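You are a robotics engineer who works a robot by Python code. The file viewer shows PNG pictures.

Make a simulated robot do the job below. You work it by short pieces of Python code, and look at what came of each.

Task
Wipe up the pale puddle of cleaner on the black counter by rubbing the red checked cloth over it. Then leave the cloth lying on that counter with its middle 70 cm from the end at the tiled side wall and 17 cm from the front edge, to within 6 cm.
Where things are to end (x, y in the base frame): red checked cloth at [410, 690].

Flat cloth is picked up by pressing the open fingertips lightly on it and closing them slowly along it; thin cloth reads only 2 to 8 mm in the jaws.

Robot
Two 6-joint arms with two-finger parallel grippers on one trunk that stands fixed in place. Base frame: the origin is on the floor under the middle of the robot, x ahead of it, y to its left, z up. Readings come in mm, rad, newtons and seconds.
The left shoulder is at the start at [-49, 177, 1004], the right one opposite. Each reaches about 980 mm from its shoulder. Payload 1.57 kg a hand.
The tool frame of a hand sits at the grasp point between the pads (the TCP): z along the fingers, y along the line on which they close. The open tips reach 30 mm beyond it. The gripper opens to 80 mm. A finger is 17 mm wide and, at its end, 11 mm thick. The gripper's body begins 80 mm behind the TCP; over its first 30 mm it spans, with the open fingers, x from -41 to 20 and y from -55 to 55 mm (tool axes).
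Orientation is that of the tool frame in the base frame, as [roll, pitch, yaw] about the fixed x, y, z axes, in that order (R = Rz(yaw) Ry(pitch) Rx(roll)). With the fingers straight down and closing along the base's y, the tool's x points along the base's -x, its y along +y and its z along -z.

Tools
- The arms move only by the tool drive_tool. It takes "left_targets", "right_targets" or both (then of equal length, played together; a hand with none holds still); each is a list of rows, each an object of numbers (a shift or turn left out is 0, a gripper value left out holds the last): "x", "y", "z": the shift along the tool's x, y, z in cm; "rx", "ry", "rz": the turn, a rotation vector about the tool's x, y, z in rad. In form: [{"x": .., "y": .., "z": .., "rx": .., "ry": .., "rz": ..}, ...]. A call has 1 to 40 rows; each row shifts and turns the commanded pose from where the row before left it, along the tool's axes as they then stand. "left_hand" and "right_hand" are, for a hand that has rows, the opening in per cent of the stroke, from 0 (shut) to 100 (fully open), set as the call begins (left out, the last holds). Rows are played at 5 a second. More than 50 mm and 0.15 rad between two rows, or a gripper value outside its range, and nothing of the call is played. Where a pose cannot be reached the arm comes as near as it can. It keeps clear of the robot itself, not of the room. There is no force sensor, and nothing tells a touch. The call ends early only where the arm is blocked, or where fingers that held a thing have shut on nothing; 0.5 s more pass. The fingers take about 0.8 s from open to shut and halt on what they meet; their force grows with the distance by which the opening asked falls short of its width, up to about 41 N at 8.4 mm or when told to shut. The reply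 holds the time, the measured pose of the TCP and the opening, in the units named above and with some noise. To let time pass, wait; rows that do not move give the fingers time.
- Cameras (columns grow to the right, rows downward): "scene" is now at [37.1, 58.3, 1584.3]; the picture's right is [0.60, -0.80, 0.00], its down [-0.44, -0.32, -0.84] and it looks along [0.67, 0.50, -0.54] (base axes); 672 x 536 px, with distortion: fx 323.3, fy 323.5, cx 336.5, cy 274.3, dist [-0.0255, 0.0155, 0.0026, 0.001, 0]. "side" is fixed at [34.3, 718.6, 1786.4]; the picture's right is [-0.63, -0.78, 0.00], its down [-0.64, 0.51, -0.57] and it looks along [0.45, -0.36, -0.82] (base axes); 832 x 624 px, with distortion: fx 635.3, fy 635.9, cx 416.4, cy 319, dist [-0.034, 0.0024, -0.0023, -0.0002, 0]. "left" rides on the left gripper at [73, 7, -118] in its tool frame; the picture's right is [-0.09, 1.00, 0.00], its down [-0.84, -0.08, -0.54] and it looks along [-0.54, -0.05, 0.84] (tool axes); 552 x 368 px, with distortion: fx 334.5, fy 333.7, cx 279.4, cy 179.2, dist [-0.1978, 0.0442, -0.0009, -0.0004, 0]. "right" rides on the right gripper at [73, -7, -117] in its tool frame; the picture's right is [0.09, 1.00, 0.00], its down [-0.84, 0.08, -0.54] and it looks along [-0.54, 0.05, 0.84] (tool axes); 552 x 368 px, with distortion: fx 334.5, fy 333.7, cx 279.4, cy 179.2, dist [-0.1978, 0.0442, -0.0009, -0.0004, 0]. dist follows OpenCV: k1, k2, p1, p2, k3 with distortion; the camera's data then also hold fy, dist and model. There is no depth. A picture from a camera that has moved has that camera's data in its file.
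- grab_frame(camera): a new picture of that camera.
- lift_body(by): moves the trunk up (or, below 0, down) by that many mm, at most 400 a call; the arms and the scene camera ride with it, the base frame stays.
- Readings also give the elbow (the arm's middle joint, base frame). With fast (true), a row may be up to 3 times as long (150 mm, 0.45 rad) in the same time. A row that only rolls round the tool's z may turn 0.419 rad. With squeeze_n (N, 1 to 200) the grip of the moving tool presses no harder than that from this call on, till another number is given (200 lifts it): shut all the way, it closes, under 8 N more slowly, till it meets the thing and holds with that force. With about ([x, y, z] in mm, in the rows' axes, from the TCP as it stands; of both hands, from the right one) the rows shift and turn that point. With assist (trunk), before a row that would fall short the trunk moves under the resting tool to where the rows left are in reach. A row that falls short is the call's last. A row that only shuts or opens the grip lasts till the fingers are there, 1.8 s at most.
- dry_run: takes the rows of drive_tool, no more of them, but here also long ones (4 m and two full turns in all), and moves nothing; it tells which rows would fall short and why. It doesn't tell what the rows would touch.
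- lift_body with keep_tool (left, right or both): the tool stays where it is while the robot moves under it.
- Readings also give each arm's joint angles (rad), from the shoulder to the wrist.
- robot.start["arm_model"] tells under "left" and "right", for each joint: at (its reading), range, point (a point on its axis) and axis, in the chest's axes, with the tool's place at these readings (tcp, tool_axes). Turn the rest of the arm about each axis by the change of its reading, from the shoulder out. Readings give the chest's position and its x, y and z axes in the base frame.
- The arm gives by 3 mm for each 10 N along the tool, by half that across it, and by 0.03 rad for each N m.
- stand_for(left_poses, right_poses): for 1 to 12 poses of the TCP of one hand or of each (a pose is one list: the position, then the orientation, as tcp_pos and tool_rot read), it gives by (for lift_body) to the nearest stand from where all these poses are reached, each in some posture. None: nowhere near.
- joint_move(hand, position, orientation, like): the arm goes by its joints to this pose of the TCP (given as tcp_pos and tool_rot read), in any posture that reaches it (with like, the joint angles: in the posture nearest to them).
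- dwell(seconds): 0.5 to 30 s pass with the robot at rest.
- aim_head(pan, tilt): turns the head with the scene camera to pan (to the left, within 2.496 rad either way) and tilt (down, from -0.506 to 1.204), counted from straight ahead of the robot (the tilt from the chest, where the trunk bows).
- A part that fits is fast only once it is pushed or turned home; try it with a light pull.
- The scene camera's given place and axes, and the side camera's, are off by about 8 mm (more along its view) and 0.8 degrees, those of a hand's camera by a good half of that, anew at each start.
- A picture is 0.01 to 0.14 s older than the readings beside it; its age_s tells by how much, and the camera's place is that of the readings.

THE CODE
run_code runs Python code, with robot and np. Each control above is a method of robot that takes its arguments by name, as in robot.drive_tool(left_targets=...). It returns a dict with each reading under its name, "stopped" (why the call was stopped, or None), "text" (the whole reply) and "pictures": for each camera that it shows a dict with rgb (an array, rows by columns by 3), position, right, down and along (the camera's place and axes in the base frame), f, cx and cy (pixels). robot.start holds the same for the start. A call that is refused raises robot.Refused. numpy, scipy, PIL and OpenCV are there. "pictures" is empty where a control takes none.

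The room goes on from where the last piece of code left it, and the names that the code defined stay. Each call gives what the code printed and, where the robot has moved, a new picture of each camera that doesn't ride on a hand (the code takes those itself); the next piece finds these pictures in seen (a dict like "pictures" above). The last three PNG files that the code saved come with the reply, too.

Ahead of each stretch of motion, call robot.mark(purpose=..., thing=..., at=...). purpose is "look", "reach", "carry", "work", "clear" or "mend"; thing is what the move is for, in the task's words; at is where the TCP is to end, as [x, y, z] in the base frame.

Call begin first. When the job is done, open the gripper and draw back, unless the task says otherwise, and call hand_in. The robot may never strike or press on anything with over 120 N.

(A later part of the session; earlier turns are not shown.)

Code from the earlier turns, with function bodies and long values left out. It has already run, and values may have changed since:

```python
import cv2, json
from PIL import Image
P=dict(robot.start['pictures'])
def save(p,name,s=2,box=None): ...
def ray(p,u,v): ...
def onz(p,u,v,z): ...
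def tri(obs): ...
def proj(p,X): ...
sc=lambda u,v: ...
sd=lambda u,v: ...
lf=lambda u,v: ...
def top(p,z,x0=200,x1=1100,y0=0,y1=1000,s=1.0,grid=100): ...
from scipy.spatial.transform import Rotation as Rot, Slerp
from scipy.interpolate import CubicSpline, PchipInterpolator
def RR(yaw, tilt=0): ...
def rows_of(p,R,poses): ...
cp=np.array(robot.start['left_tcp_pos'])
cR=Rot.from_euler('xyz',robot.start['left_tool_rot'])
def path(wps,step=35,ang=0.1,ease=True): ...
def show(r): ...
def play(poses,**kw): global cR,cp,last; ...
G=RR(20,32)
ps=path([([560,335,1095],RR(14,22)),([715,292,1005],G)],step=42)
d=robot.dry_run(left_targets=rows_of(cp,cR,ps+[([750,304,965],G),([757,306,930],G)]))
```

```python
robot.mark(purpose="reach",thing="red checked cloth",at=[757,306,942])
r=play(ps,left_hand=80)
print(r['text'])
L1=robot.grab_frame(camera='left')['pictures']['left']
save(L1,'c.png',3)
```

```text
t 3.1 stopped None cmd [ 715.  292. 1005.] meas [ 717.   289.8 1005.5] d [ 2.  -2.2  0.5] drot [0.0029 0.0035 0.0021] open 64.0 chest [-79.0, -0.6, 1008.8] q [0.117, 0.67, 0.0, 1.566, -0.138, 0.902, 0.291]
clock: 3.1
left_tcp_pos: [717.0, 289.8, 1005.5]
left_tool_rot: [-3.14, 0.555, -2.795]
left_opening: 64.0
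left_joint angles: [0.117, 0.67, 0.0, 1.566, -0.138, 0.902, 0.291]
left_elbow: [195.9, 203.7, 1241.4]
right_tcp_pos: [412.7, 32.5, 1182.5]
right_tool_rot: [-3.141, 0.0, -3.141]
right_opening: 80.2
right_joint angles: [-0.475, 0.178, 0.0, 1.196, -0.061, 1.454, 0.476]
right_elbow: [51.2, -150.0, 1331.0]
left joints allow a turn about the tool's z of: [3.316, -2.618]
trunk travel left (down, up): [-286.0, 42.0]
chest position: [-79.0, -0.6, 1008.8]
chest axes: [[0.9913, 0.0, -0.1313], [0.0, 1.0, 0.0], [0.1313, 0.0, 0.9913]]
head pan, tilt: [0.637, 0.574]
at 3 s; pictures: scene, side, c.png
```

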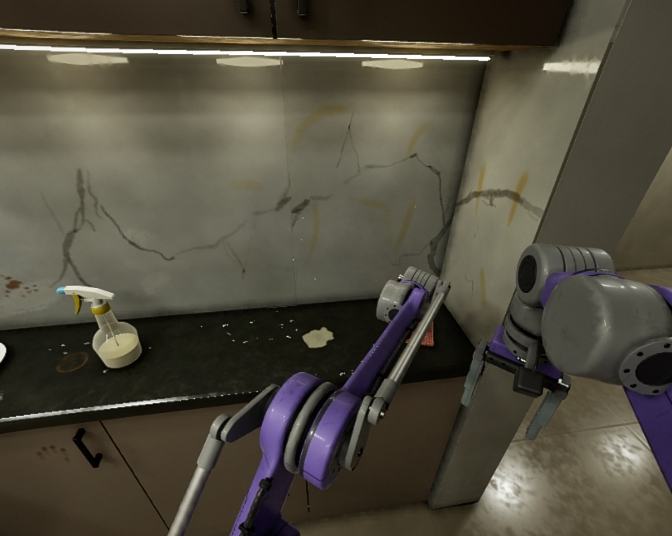

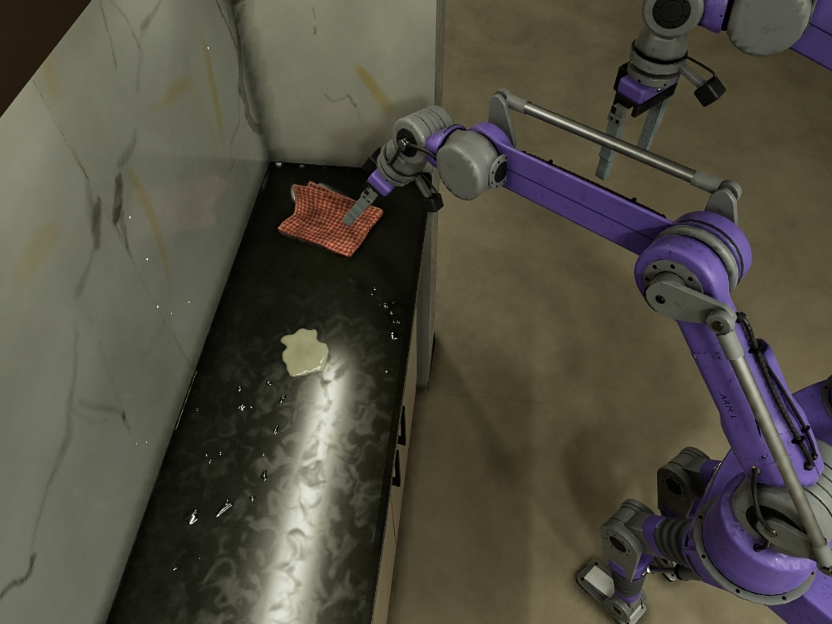

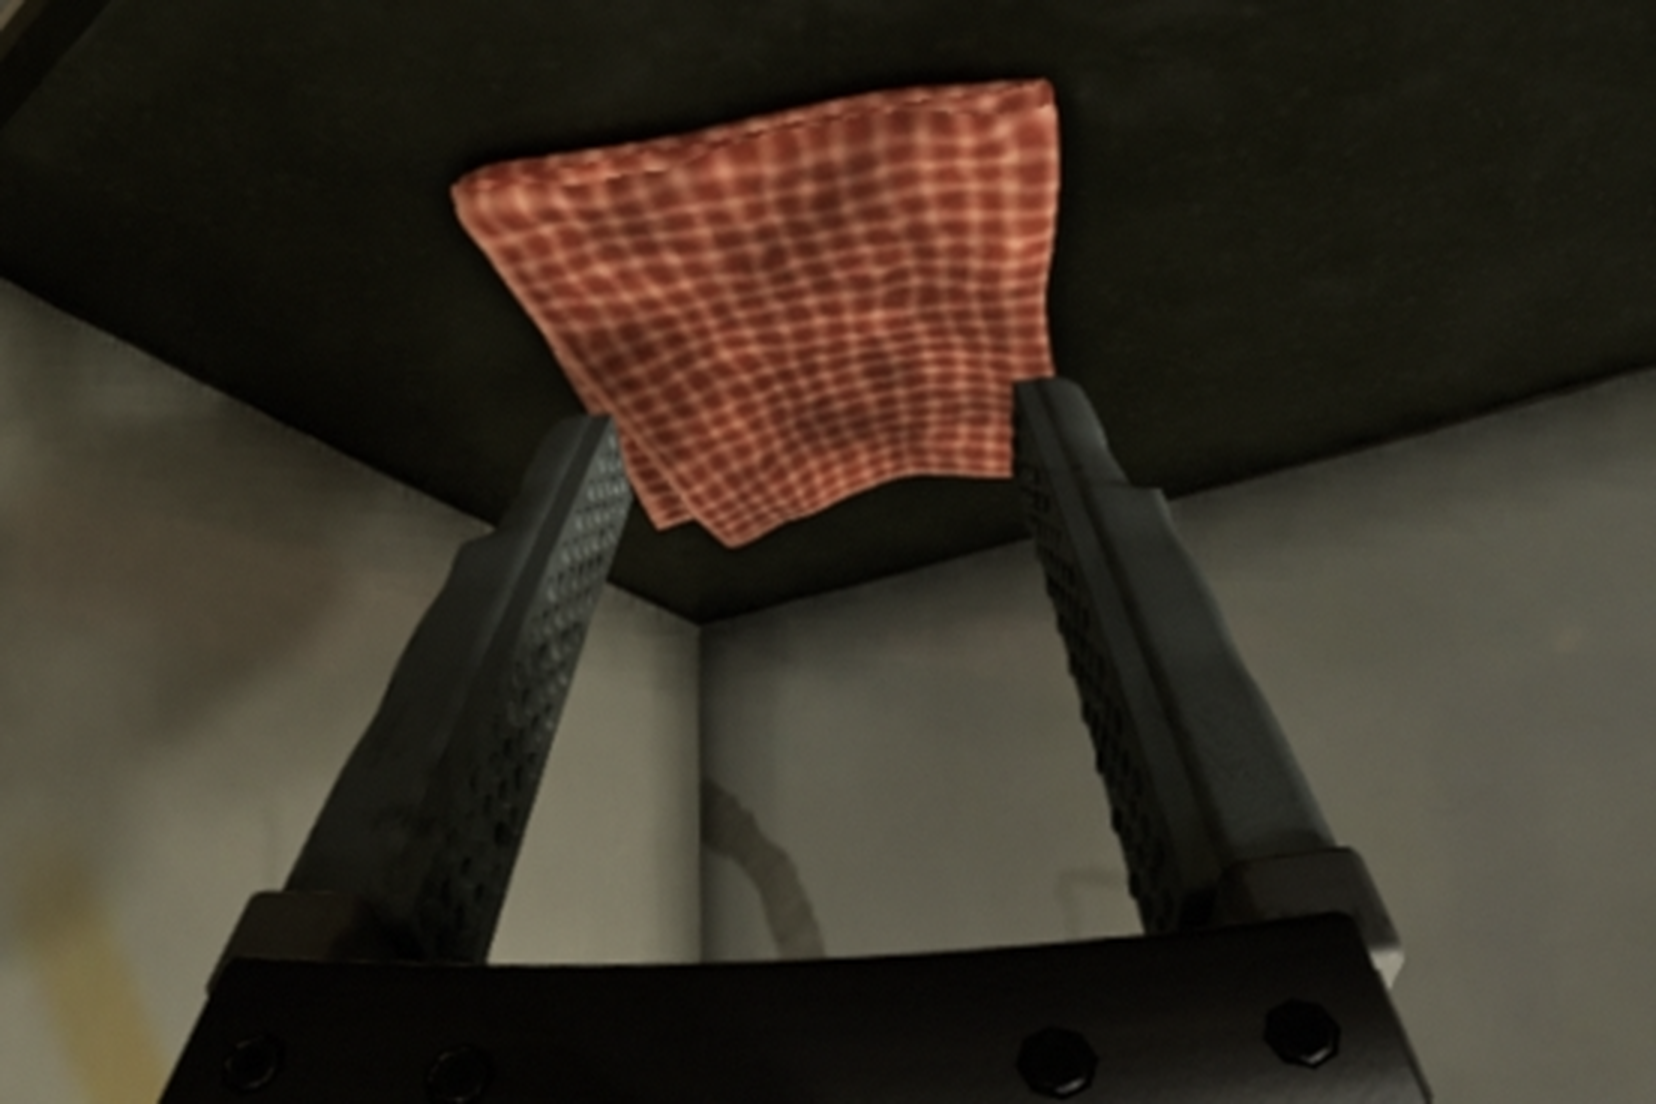

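```python
l1=lambda u,v:(L1,u/3-1/3,v/3-1/3)
rt=lambda u,v:(P['right'],u/2-.25,v/2-.25)
obs={'FL':[sc(559,357),sd(522,466),lf(478,556),l1(1051,82)],
'FR':[sc(735,384),sd(653,285),lf(367,598),l1(452,187),rt(742,520)],
'BR':[sc(708,221),sd(294,180),l1(735,548)],
'BR2':[sc(736,241),sd(358,165),l1(660,529)],
'corner':[sc(748,174),sd(199,89),l1(701,625)],
'BL':[sc(567,227),sd(233,354)],
'ptip':[sc(209,348),sd(288,947),lf(738,406)],
'plobe':[sc(296,308),sd(244,800),lf(701,481)],
'pc':[sc(275,352),sd(340,852),lf(683,435)],
'drop':[sc(370,494),sd(694,783),lf(495,379),rt(1005,298)],
'drop2':[sc(265,499),sd(665,926),lf(561,316),rt(1083,253)],
'drop3':[sc(495,379),sd(529,556),lf(500,518),rt(924,444)],
}
for k,o in obs.items(): print(k,tri(o))
from scipy.optimize import least_squares
def camkey(p):
    for k in ('scene','side','right'):
        if p['f']==P[k]['f'] and np.allclose(p['position'],P[k]['position'],atol=3): return k
    return 'left'
def corr(p,c):
    B=np.stack([p['right'],p['down'],p['along']],1)
    B2=B@Rot.from_rotvec(c[3:]).as_matrix()
    q=dict(p);q['position']=p['position']+B@c[:3];q['right'],q['down'],q['along']=B2.T
    return q
cams=['scene','side','left','right'];keys=list(obs)
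sig={'scene':[5,5,8,.009,.009,.009],'side':[5,5,8,.009,.009,.009],'left':[3,3,4,.005,.005,.005],'right':[3,3,4,.005,.005,.005]}
def res(x):
    C={c:x[6*i:6*i+6] for i,c in enumerate(cams)};out=[C[c]/sig[c] for c in cams]
    for j,k in enumerate(keys):
        X=x[24+3*j:27+3*j]
        for p,u,v in obs[k]: out.append((proj(corr(p,C[camkey(p)]),X)[0]-[u,v])/(1.5 if p is L1 else .7))
    return np.concatenate(out)
x0=np.concatenate([np.zeros(24)]+[tri(obs[k])[0] for k in keys])
s=least_squares(res,x0,loss='soft_l1',x_scale='jac');cov=np.linalg.inv(s.jac.T@s.jac)
CC={c:s.x[6*i:6*i+6] for i,c in enumerate(cams)}
print(s.cost,{c:v.round(3) for c,v in CC.items()})
for j,k in enumerate(keys): print(k,s.x[24+3*j:27+3*j].round(1),np.sqrt(np.diag(cov))[24+3*j:27+3*j].round(1))
Image.fromarray(np.hstack([top(corr(L1,CC['left']),914,650,950,170,470,3,50),top(corr(P['side'],CC['side']),914,650,950,170,470,3,50)])).save('a.png')
r=robot.grab_frame(camera='side');show(r)
S1=r['pictures']['side'];save(S1,'b.png',6,(270,140,450,270))
```

```text
FL (array([697.6, 340.1, 907.9]), [11.3, 1.9, 1.6, 9.0])
FR (array([745.5, 226. , 910.4]), [9.2, 3.7, 1.8, 7.0, 7.7])
BR (array([913.4, 319.6, 910.4]), [9.5, 4.6, 7.7])
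BR2 (array([899.2, 290.4, 912.6]), [8.8, 5.2, 6.6])
corner (array([1003.3,  320.2,  906.7]), [9.5, 5.4, 7.3])
BL (array([821.8, 410.9, 919.9]), [5.8, 5.8])
ptip (array([545.5, 555.5, 913.4]), [7.2, 3.8, 6.2])
plobe (array([616.8, 531.4, 913. ]), [5.9, 3.7, 6.1])
pc (array([570.8, 515.2, 912.1]), [5.6, 3.5, 4.5])
drop (array([514.1, 381.6, 899.9]), [9.7, 3.3, 4.8, 6.8])
drop2 (array([467.7, 433.1, 901.1]), [9.8, 2.2, 4.5, 6.3])
drop3 (array([651.1, 366.7, 904.2]), [11.1, 4.8, 3.8, 7.2])
8.664014014772198 {'scene': array([ 2.647e+00,  7.600e-01, -4.266e+00,  4.000e-03,  9.000e-03,
       -7.000e-03]), 'side': array([-1.426e+00,  5.770e-01, -1.432e+00, -1.000e-03, -2.000e-03,
        7.000e-03]), 'left': array([ 3.271e+00, -2.684e+00, -4.331e+00, -2.000e-03,  1.000e-03,
       -0.000e+00]), 'right': array([-4.11e-01,  3.28e+00, -4.66e+00, -6.00e-03,  0.00e+00,  1.00e-03])}
FL [703.1 339.9 903.1] [3.3 3.7 4.2]
FR [753.3 224.8 906.4] [5.  3.2 5. ]
BR [927.9 318.  903.4] [5.1 4.  4.6]
BR2 [915.2 288.  904.3] [5.2 3.9 4.6]
corner [1019.3  318.2  900.5] [5.8 4.2 4.8]
BL [839.8 407.2 910. ] [5.3 4.1 5.6]
ptip [558.6 559.  900. ] [4.  3.8 5.4]
plobe [631.8 534.  899.4] [4.2 3.8 5.4]
pc [584.2 517.7 898.3] [4.2 3.7 5.4]
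drop [519.7 382.4 896.3] [3.5 3.4 4.6]
drop2 [472.4 434.5 897.6] [3.4 3.5 4.7]
drop3 [659.2 366.7 900.9] [4.  3.5 4.7]
Traceback (most recent call last):
  File "code8", line 42, in <module>
    r=robot.grab_frame(camera='side');show(r)
                                      ~~~~^^^
  File "code6", line 15, in show
    m=np.array(r['left_tcp_pos']);mR=Rot.from_euler('xyz',r['left_tool_rot'])
               ~^^^^^^^^^^^^^^^^
KeyError: 'left_tcp_pos'
at 3 s; pictures: a.png
```

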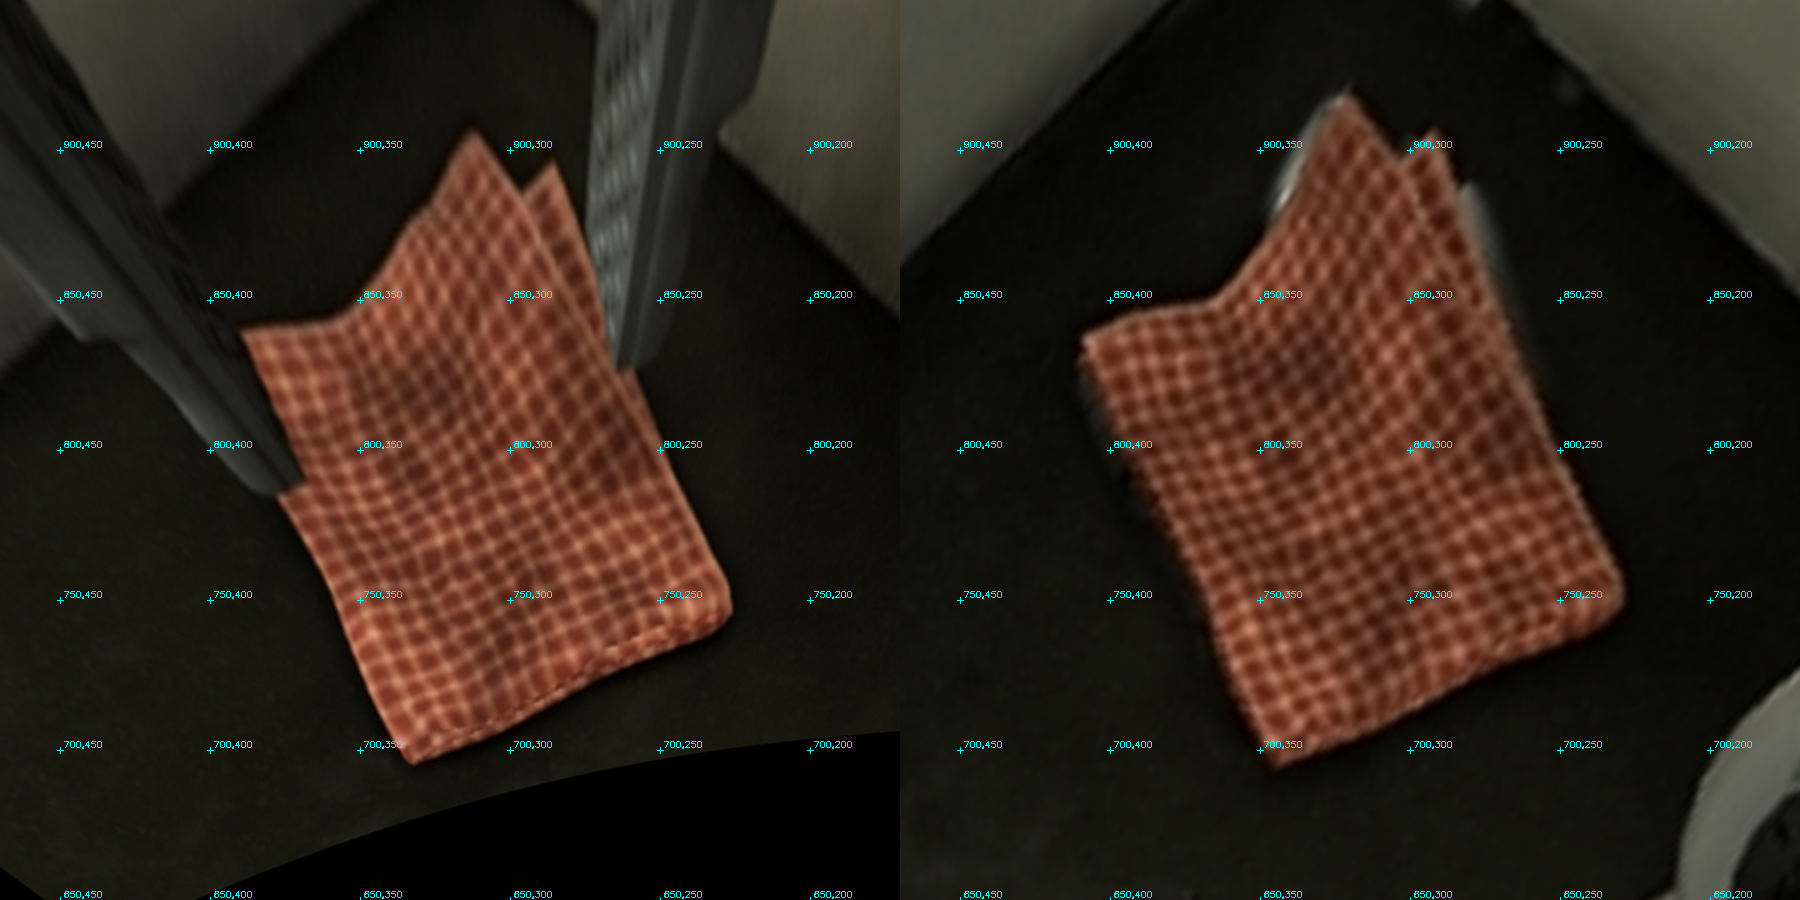

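```python
r=robot.grab_frame(camera='side');print(r.keys(),r['text'])
S1=r['pictures']['side']
L1b=robot.grab_frame(camera='left')['pictures']['left']
print(L1['position'],L1['along'],L1b['position'],L1b['along'])
def overlay(p,box,s,sets):
    im=np.array(Image.fromarray(p['rgb']).crop(box).resize((int((box[2]-box[0])*s),int((box[3]-box[1])*s)),Image.BICUBIC))
    im=(255*(im/255.)**.7).astype('u1')
    for q,pts,col in sets:
        for u,v in proj(q,pts): cv2.circle(im,(int((u+.5-box[0])*s),int((v+.5-box[1])*s)),2,col,-1)
    return im
def tips(pos,rot,op):
    R=Rot.from_euler('xyz',rot)
    return np.array(pos)+R.apply([[x,sg*(op/2+t),30] for x in(-8.5,8.5) for sg in(-1,1) for t in (0,11)])
T=tips(last['left_tcp_pos'],last['left_tool_rot'],64)
a=overlay(L1b,(140,0,420,210),6,[(L1b,T,(0,255,255)),(corr(L1b,CC['left']),T,(0,255,0))]);Image.fromarray(a).save('a.png')
T0=tips(robot.start['left_tcp_pos'],robot.start['left_tool_rot'],80)
b=overlay(S1,(320,170,400,250),10,[(S1,T,(0,255,255)),(corr(S1,CC['side']),T,(0,255,0))])
c=overlay(P['side'],(400,290,500,390),8,[(S1,T0,(0,255,255)),(corr(S1,CC['side']),T0,(0,255,0))])
Image.fromarray(np.hstack([b,c])).save('b.png')
```

```text
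dict_keys(['stopped', 'text', 'taken', 'pictures']) taken
[ 595.4  254.7 1064. ] [ 0.8649  0.2611 -0.4287] [ 595.4  254.7 1064. ] [ 0.8649  0.2611 -0.4287]
at 3 s; pictures: a.png, b.png
```

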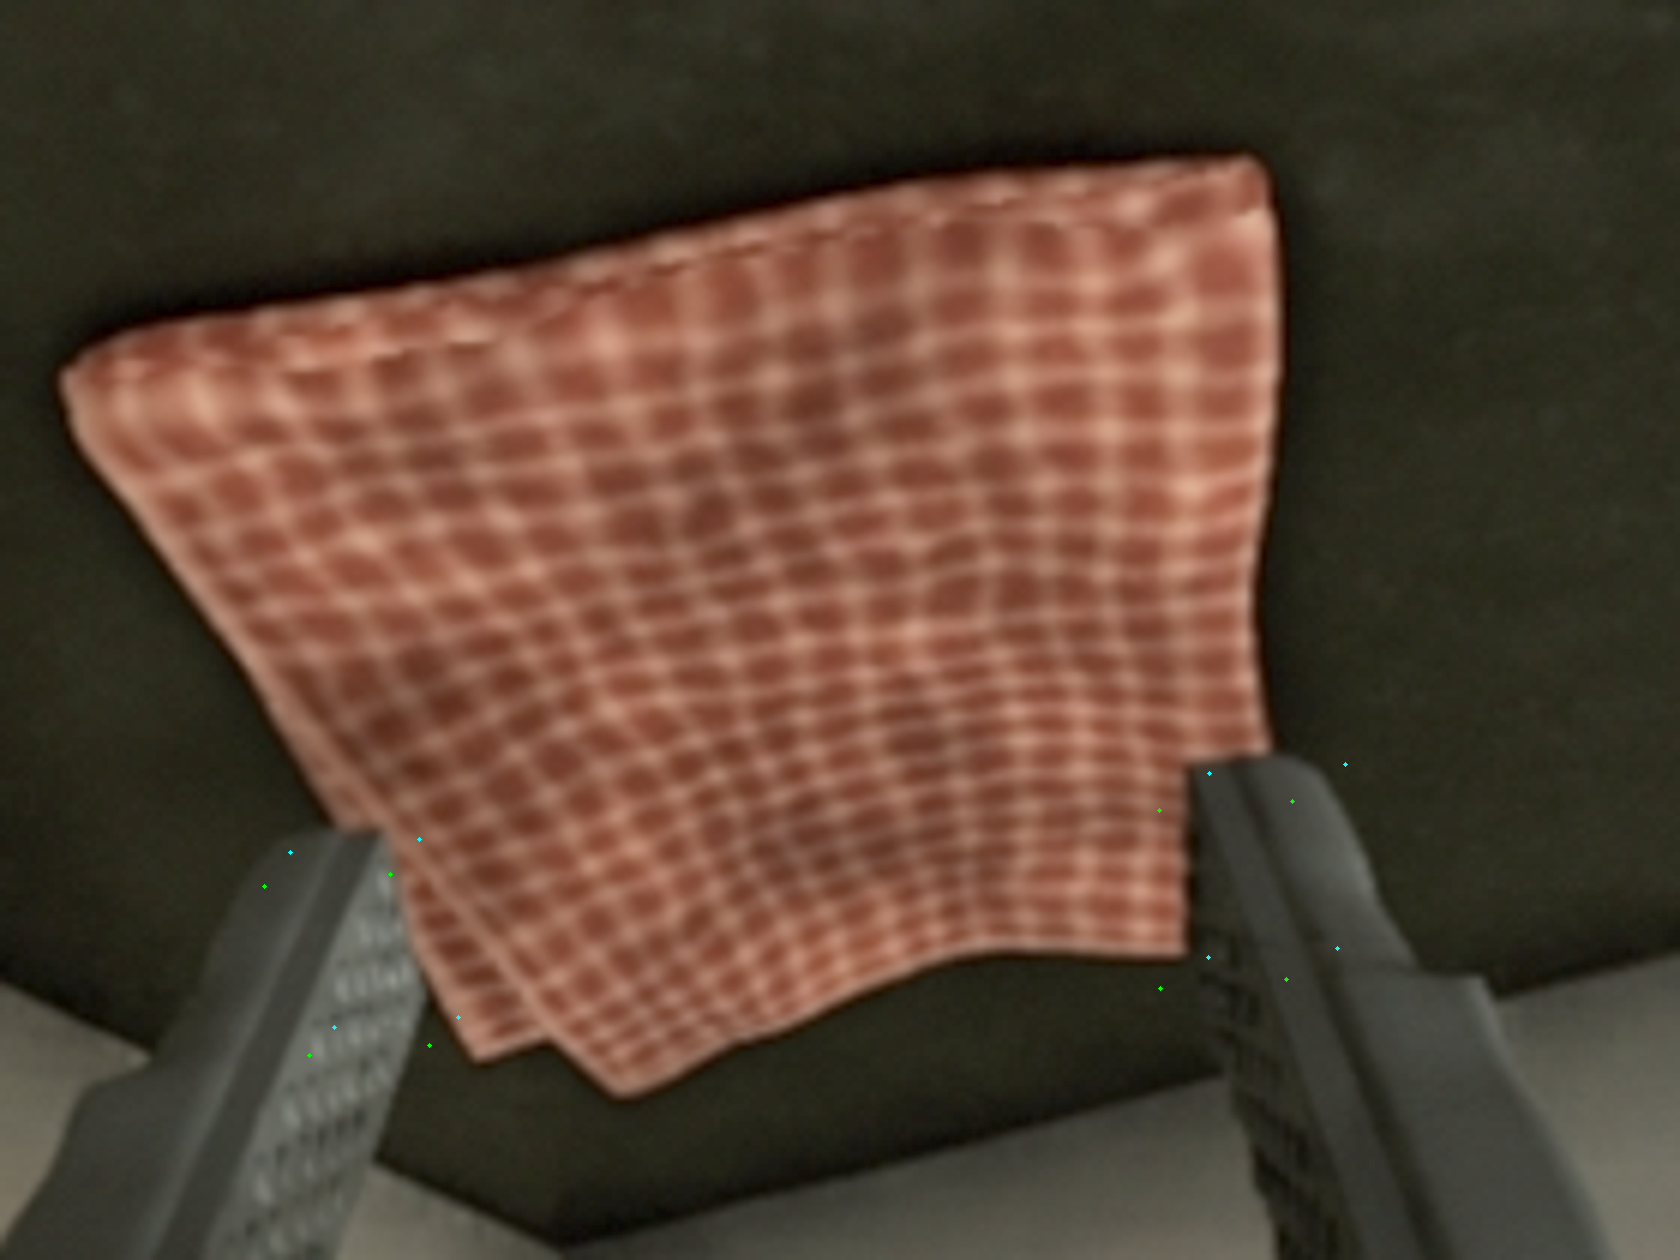

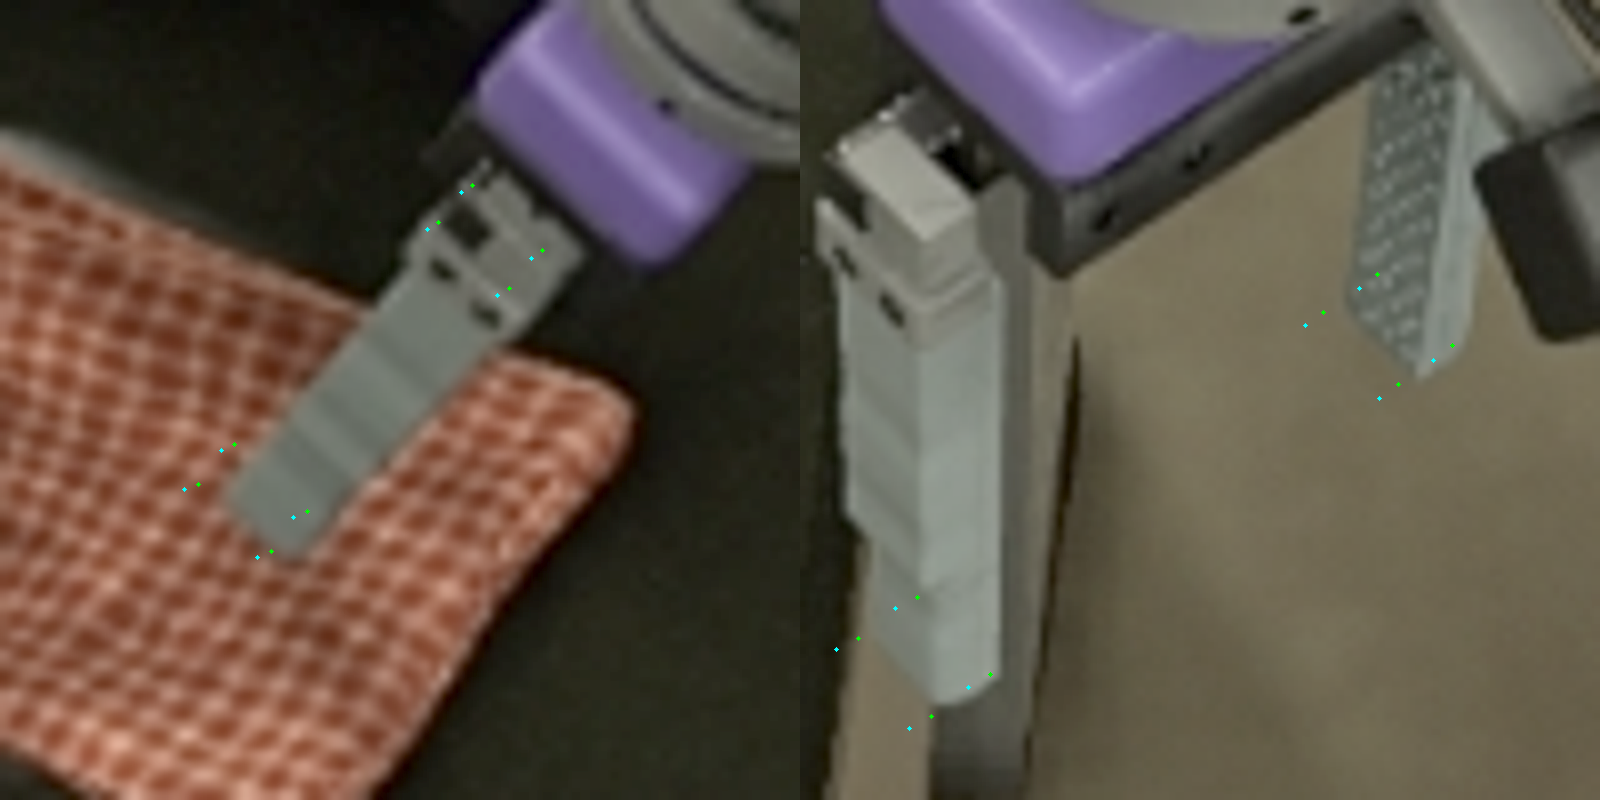

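```python
def tp(r,h,v): return np.array(r[h+'_tcp_pos'])+Rot.from_euler('xyz',r[h+'_tool_rot']).apply(v)
st=robot.start;r1=last
known=[(L1,204.0,137.5,tp(r1,'left',[8.5,-32,30]),2),(L1,337.5,127,tp(r1,'left',[8.5,32,30]),2),
(P['side'],477,336.75,tp(st,'left',[8.5,-40,30]),1.2),(P['side'],467.6,327.4,tp(st,'left',[-8.5,-40,30]),1.2),
(P['side'],345.3,222.8,tp(r1,'left',[0,41,29]),1.2),
(*rt(393,234),tp(st,'right',[8.5,-40,30]),2.5),(*rt(713,257),tp(st,'right',[8.5,40,30]),2.5)]
flat=['corner','ptip','plobe','pc','drop','drop2','drop3']
def res2(x):
    C={c:x[6*i:6*i+6] for i,c in enumerate(cams)};out=[res(x)]
    for p,u,v,X,sg in known: out.append((proj(corr(p,C[camkey(p)]),X)[0]-[u,v])/sg)
    out.append(np.array([(x[26+3*keys.index(k)]-x[-1])/1. for k in flat]))
    return np.concatenate(out)
s=least_squares(res2,np.r_[x0,905],loss='soft_l1',x_scale='jac');cov=np.linalg.inv(s.jac.T@s.jac)
CC={c:s.x[6*i:6*i+6] for i,c in enumerate(cams)}
np.set_printoptions(suppress=True)
print(s.cost,{c:v.round(3) for c,v in CC.items()},s.x[-1],cov[-1,-1]**.5)
for j,k in enumerate(keys): print(k,s.x[24+3*j:27+3*j].round(1),np.sqrt(np.diag(cov))[24+3*j:27+3*j].round(1))
print(s.fun.round(1))
Image.fromarray(np.hstack([top(corr(L1,CC['left']),s.x[-1]+6,650,950,170,470,3,50),top(corr(P['side'],CC['side']),s.x[-1]+6,650,950,170,470,3,50)])).save('a.png')
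```

```text
16.482571758739287 {'scene': array([ 1.879, -0.233, -2.523,  0.006,  0.011, -0.007]), 'side': array([-2.766,  5.065,  2.423,  0.005, -0.003,  0.007]), 'left': array([ 2.433,  0.289, -2.409, -0.003,  0.004, -0.001]), 'right': array([ 1.512,  2.122, -5.824, -0.01 , -0.001,  0.007])} 900.8962782030777 2.4951495627230384
FL [706.6 340.8 904.2] [2.3 1.3 2.5]
FR [757.1 225.7 907.3] [3.2 1.2 3. ]
BR [931.  319.  905.5] [4.  1.6 2.9]
BR2 [918.5 289.  906.4] [4.2 1.5 2.9]
corner [1024.4  319.   901.2] [4.3 1.9 2.6]
BL [842.7 408.  911.8] [4.3 1.9 4.2]
ptip [561.6 559.3 901. ] [2.1 1.7 2.7]
plobe [634.6 534.4 900.9] [2.5 1.7 2.7]
pc [586.3 518.2 900.8] [2.2 1.5 2.7]
drop [521.4 383.3 900. ] [1.8 1.3 2.6]
drop2 [474.6 435.3 900.7] [1.6 1.4 2.6]
drop3 [662.6 367.9 901.6] [2.4 1.4 2.6]
[ 0.4 -0.  -0.3  0.6  1.2 -0.8 -0.6  1.   0.3  0.5 -0.4  0.7  0.8  0.1
 -0.6 -0.5  0.8 -0.2  0.5  0.7 -1.5 -2.1 -0.3  1.4  0.3  0.7 -0.6  0.1
 -0.4  0.6  0.2 -0.3 -0.6 -0.1  0.3 -0.1 -0.1  0.1  0.4 -0.8 -0.6  1.3
 -0.  -0.3  0.1 -0.1  0.  -0.2 -0.1 -0.3  0.   0.1 -0.2 -0.1  0.1 -0.2
 -0.3  0.3 -0.5 -0.6  0.1 -0.2  0.   0.1  0.5 -0.3 -0.1  0.1 -0.  -0.3
  0.   0.2 -0.1 -1.1  0.3 -0.9 -0.6  0.   0.   0.1 -0.2  0.3 -0.2 -0.2
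  0.8 -0.3 -0.1 -0.2  0.6  0.9 -0.2  0.4  0.3 -0.7  0.5  0.4  0.1 -0.4
  1.1  0.3 -0.1  0.7  0.7  0.5 -0.5 -0.6  0.1  0.5 -1.8  0.4 -0.3  0.9
 -0.3  1.2  0.1 -1.1  0.3 -0.4  0.2  0.   0.3  0.1  0.  -0.1 -0.9 -0.2
  0.7]
at 3 s; pictures: a.png
```

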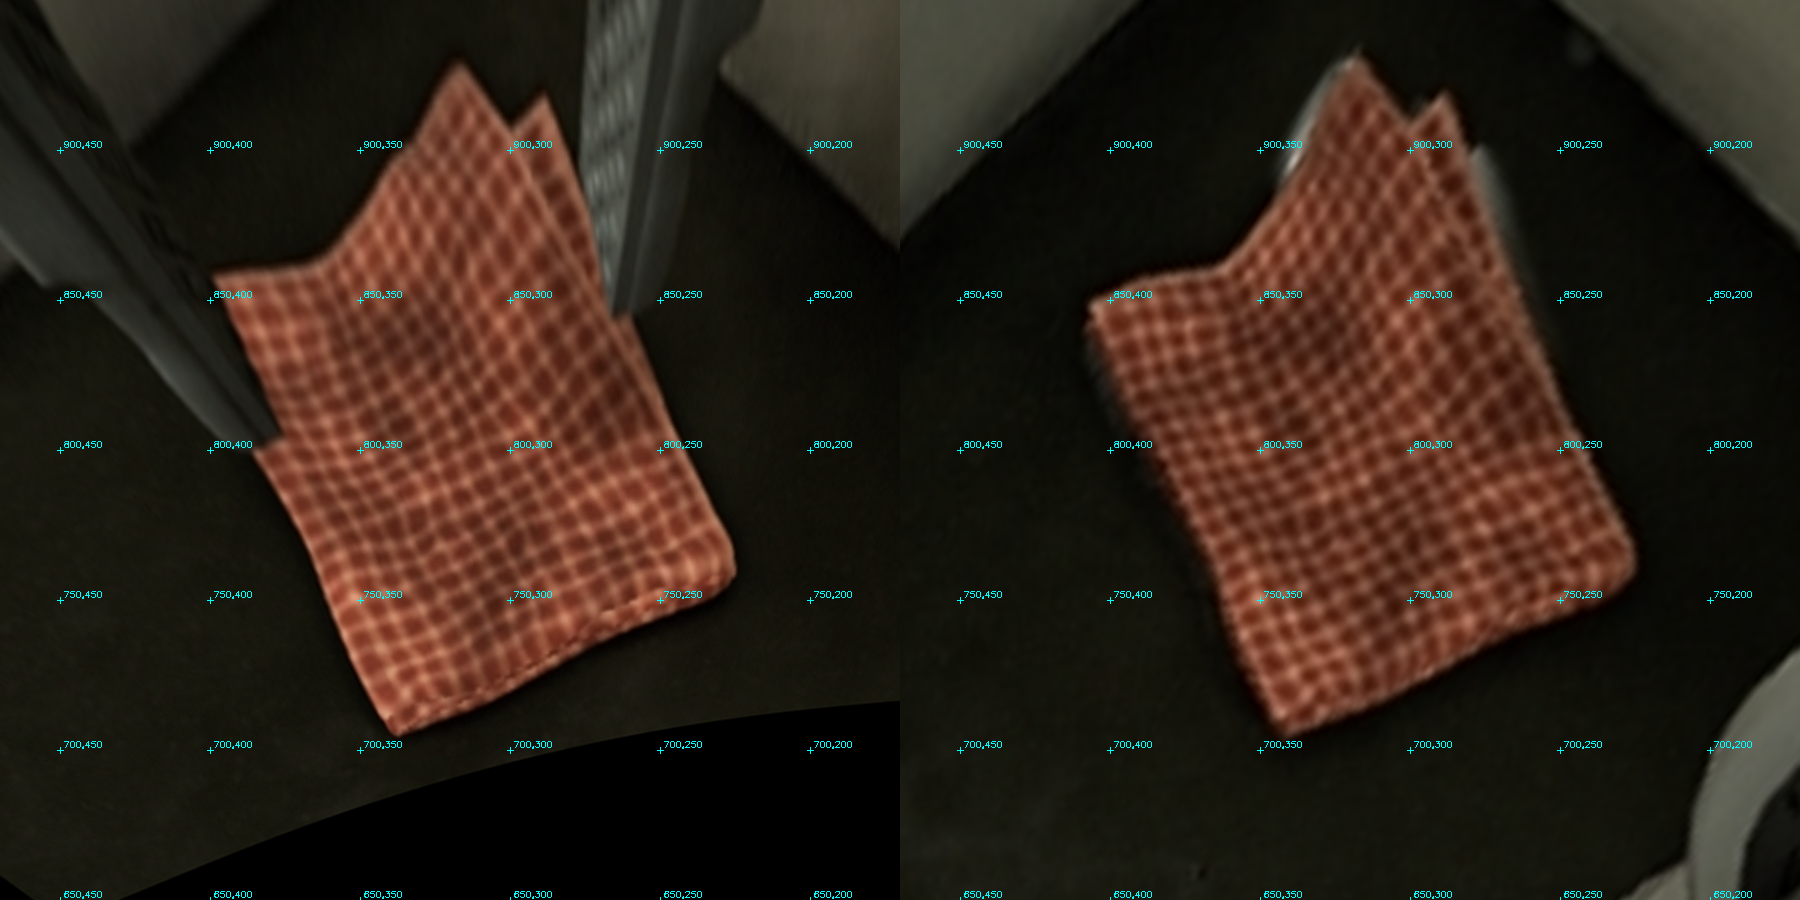

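```python
G=RR(22,34)
ps=path([([752,300,958],G),([765,304,935],G)],step=18)
d=robot.dry_run(left_targets=rows_of(cp,cR,ps+[([765,304,925],G),([770,305,925],G)]))
print(len(ps),d['text'])
if 'every row' in d['text']:
    robot.mark(purpose="reach",thing="red checked cloth",at=[767,302,932])
    r=play(ps)
    L2=robot.grab_frame(camera='left')['pictures']['left'];save(L2,'c.png',3)
    S2=robot.grab_frame(camera='side')['pictures']['side'];save(S2,'b.png',6,(260,140,440,270))
```

```text
7 every row is in reach
t 4.9 stopped None cmd [765. 304. 935.] meas [765.3 303.1 933.3] d [ 0.3 -0.9 -1.7] drot [0.0007 0.0044 0.002 ] open 64.0 chest [-79.0, -0.6, 1008.8] q [0.12, 0.897, 0.0, 1.604, -0.171, 0.876, 0.339]
at 5 s; pictures: scene, side, c.png, b.png
```

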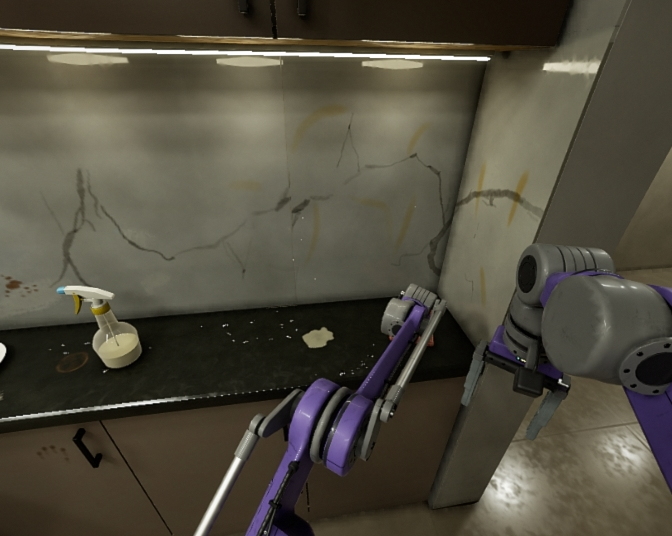

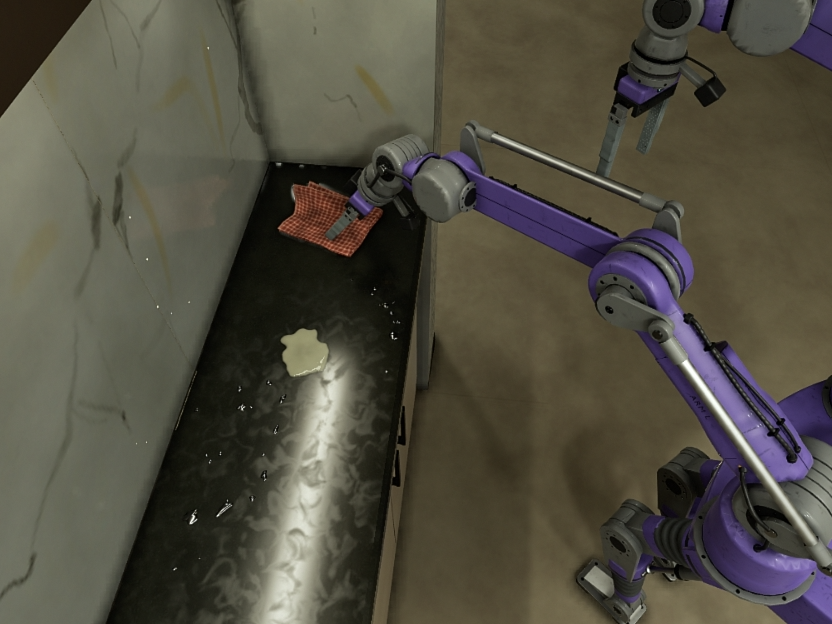

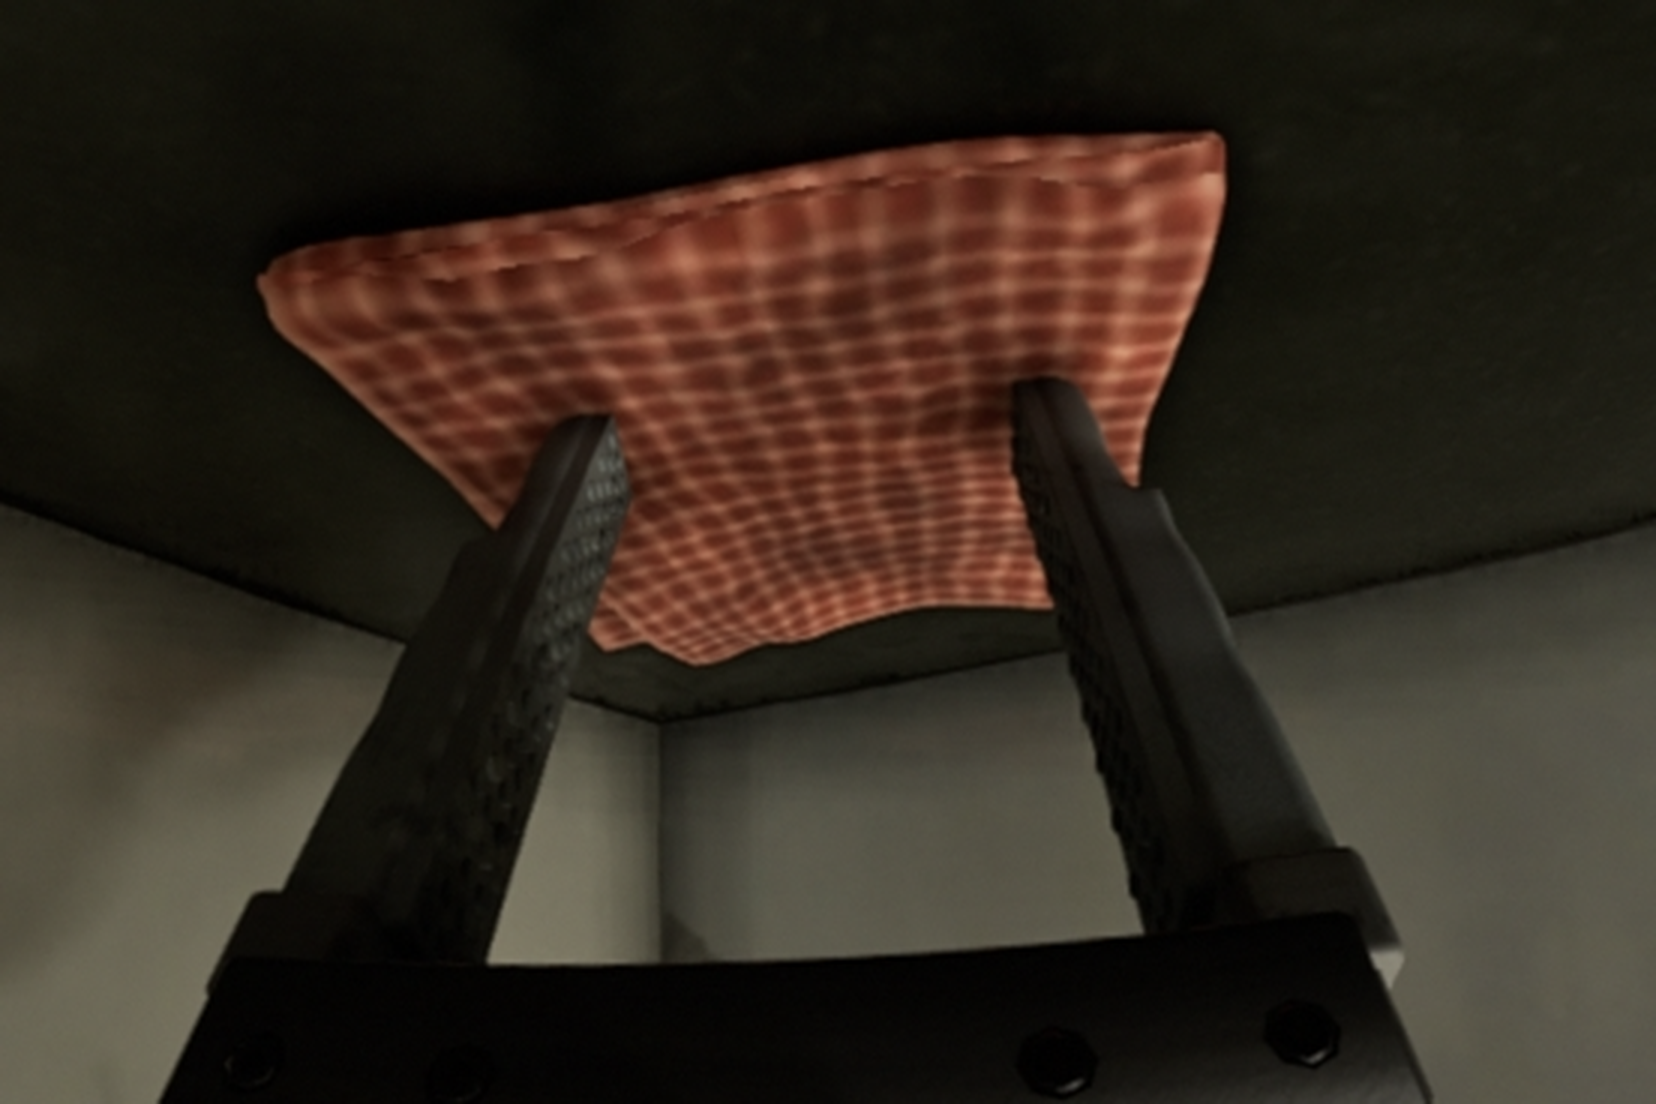

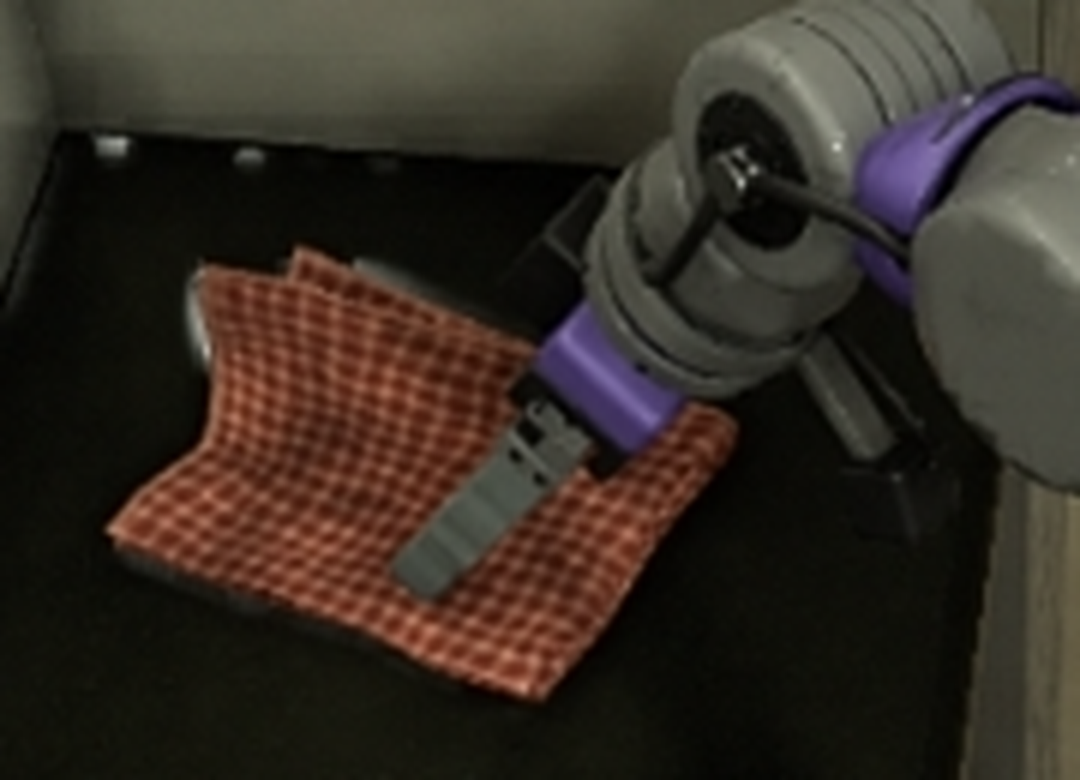

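```python
l2=lambda u,v:(L2,u/3-1/3,v/3-1/3)
cc=lambda o:[(corr(p,CC[camkey(p)]),u,v) for p,u,v in o]
for k,a,b in [('FL',l1(1051,82),l2(1220,133)),('FR',l1(452,187),l2(258,280)),('BR',l1(735,548),l2(700,666)),('BR2',l1(660,529),l2(605,651)),('corner',l1(701,625),l2(660,722))]:
    print(k,tri(cc([a,b])))
r=play([(cp+[0,0,-2],G),(cp+[0,0,-4],G)])
L3=robot.grab_frame(camera='left')['pictures']['left'];save(L3,'c.png',3)
```

```text
FL (array([712. , 343.9, 898.2]), [0.7, 0.7])
FR (array([759.2, 225.5, 907. ]), [0.6, 0.6])
BR (array([934.6, 319.1, 904.3]), [0.5, 0.5])
BR2 (array([920.6, 289.1, 905.5]), [0.4, 0.4])
corner (array([1035.9,  321.3,  898.1]), [0.4, 0.4])
t 5.6 stopped None cmd [765. 304. 931.] meas [763.5 302.3 932.1] d [-1.5 -1.7  1.1] drot [0.0007 0.0014 0.002 ] open 64.0 chest [-79.5, -0.7, 1008.9] q [0.119, 0.895, 0.0, 1.614, -0.175, 0.873, 0.34]
at 6 s; pictures: scene, side, c.png
```

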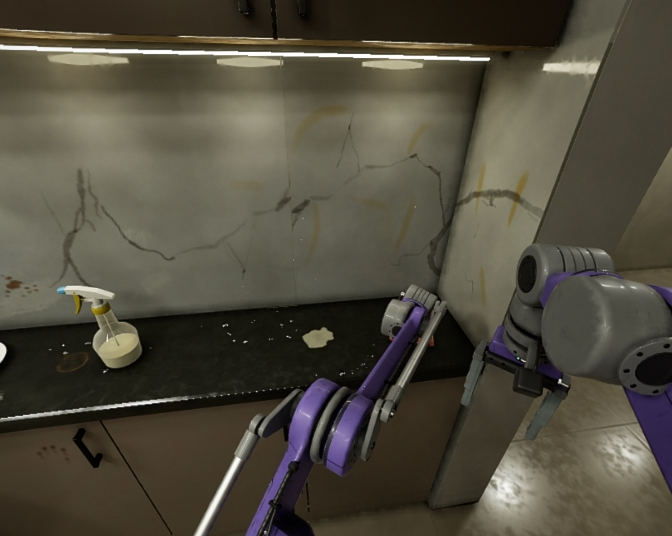

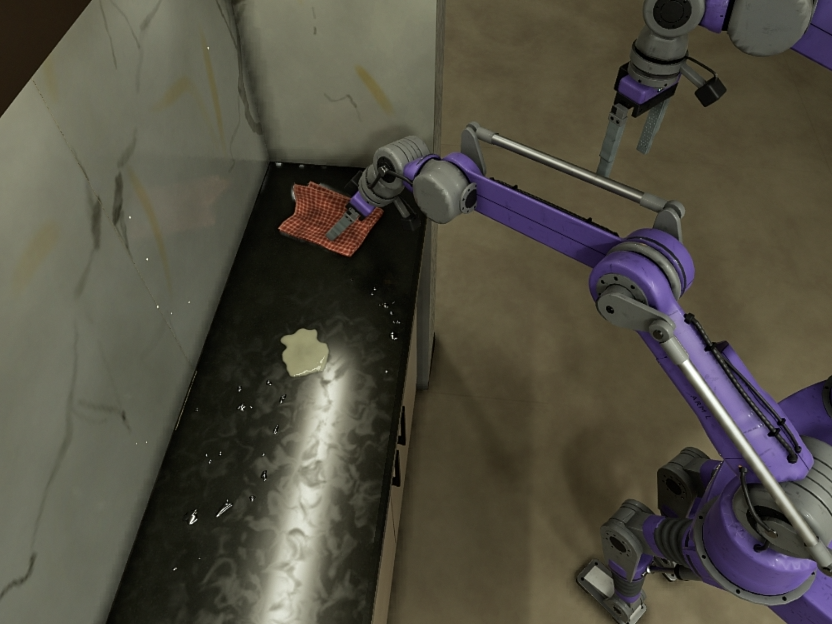

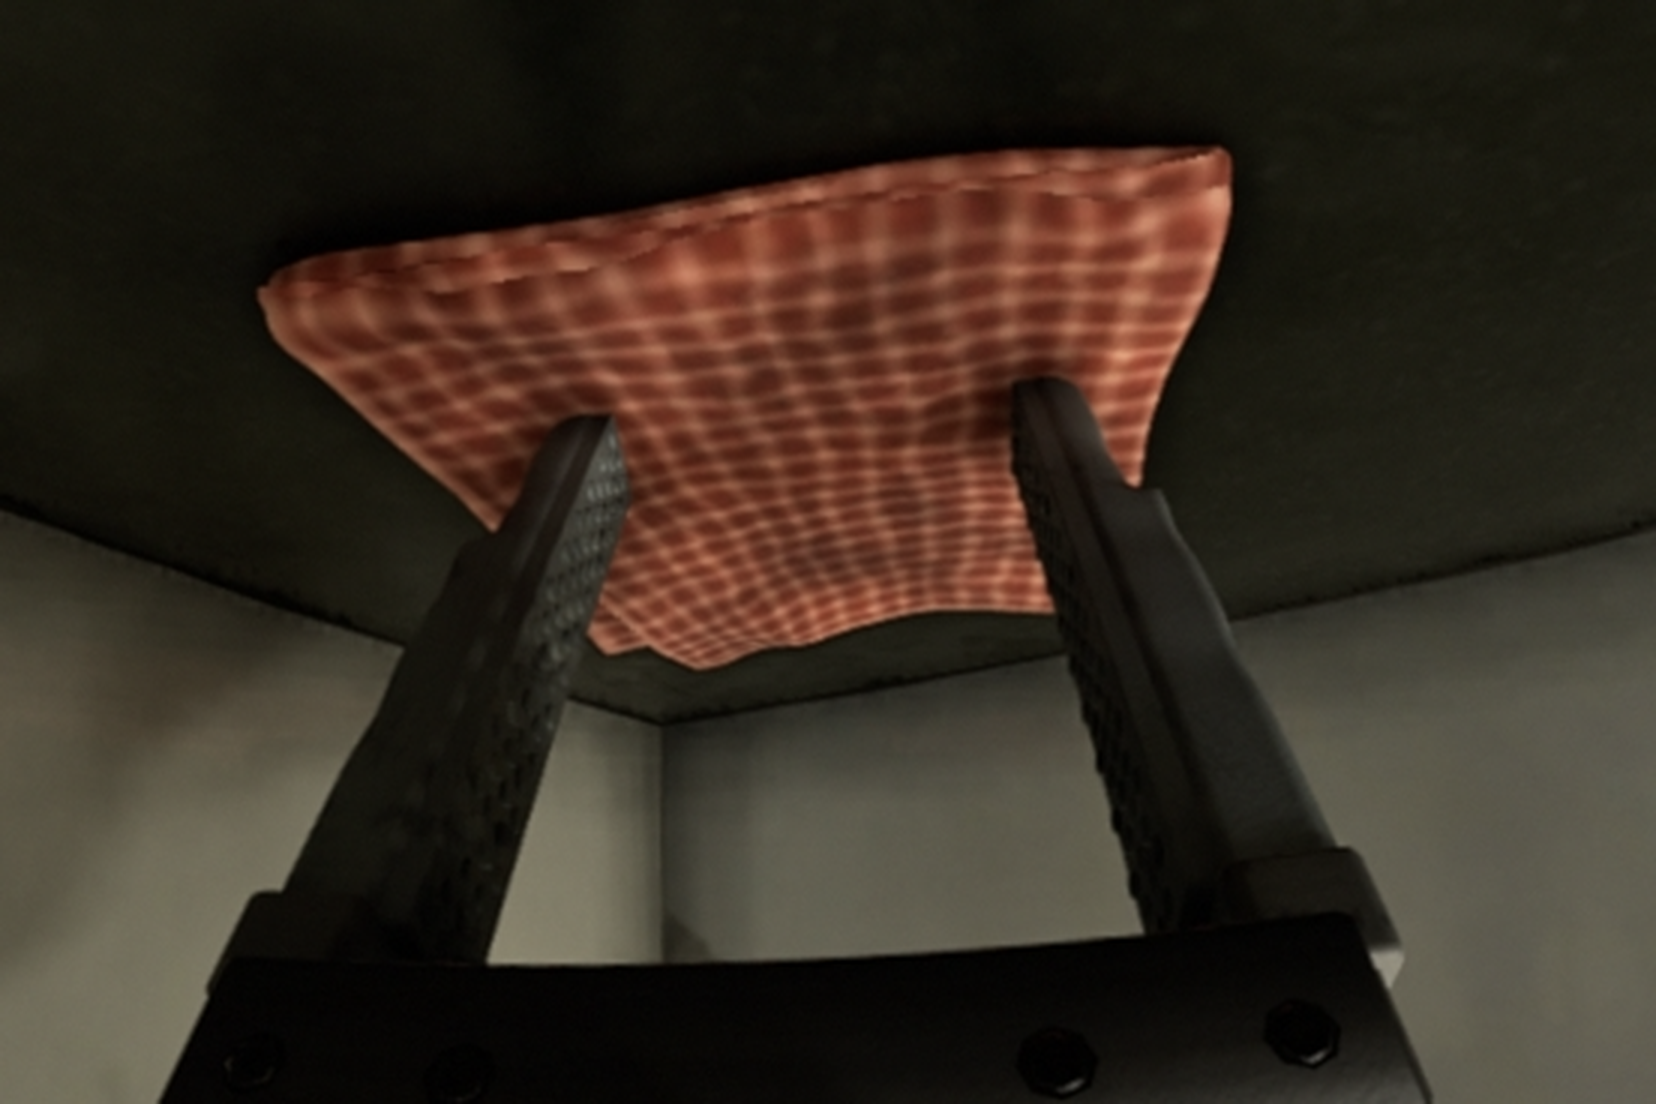

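```python
r=play([(cp,G)],left_hand=0,squeeze_n=7)
L4=robot.grab_frame(camera='left')['pictures']['left'];save(L4,'c.png',3)
S2=robot.grab_frame(camera='side')['pictures']['side'];save(S2,'b.png',6,(260,140,440,270))
```

```text
t 10.0 stopped None cmd [765. 304. 931.] meas [763.5 302.4 932.4] d [-1.5 -1.6  1.4] drot [ 0.0001 -0.0036 -0.0022] open 8.3 chest [-79.5, -0.8, 1008.8] q [0.117, 0.892, 0.0, 1.618, -0.18, 0.869, 0.353]
at 10 s; pictures: scene, side, c.png, b.png
```

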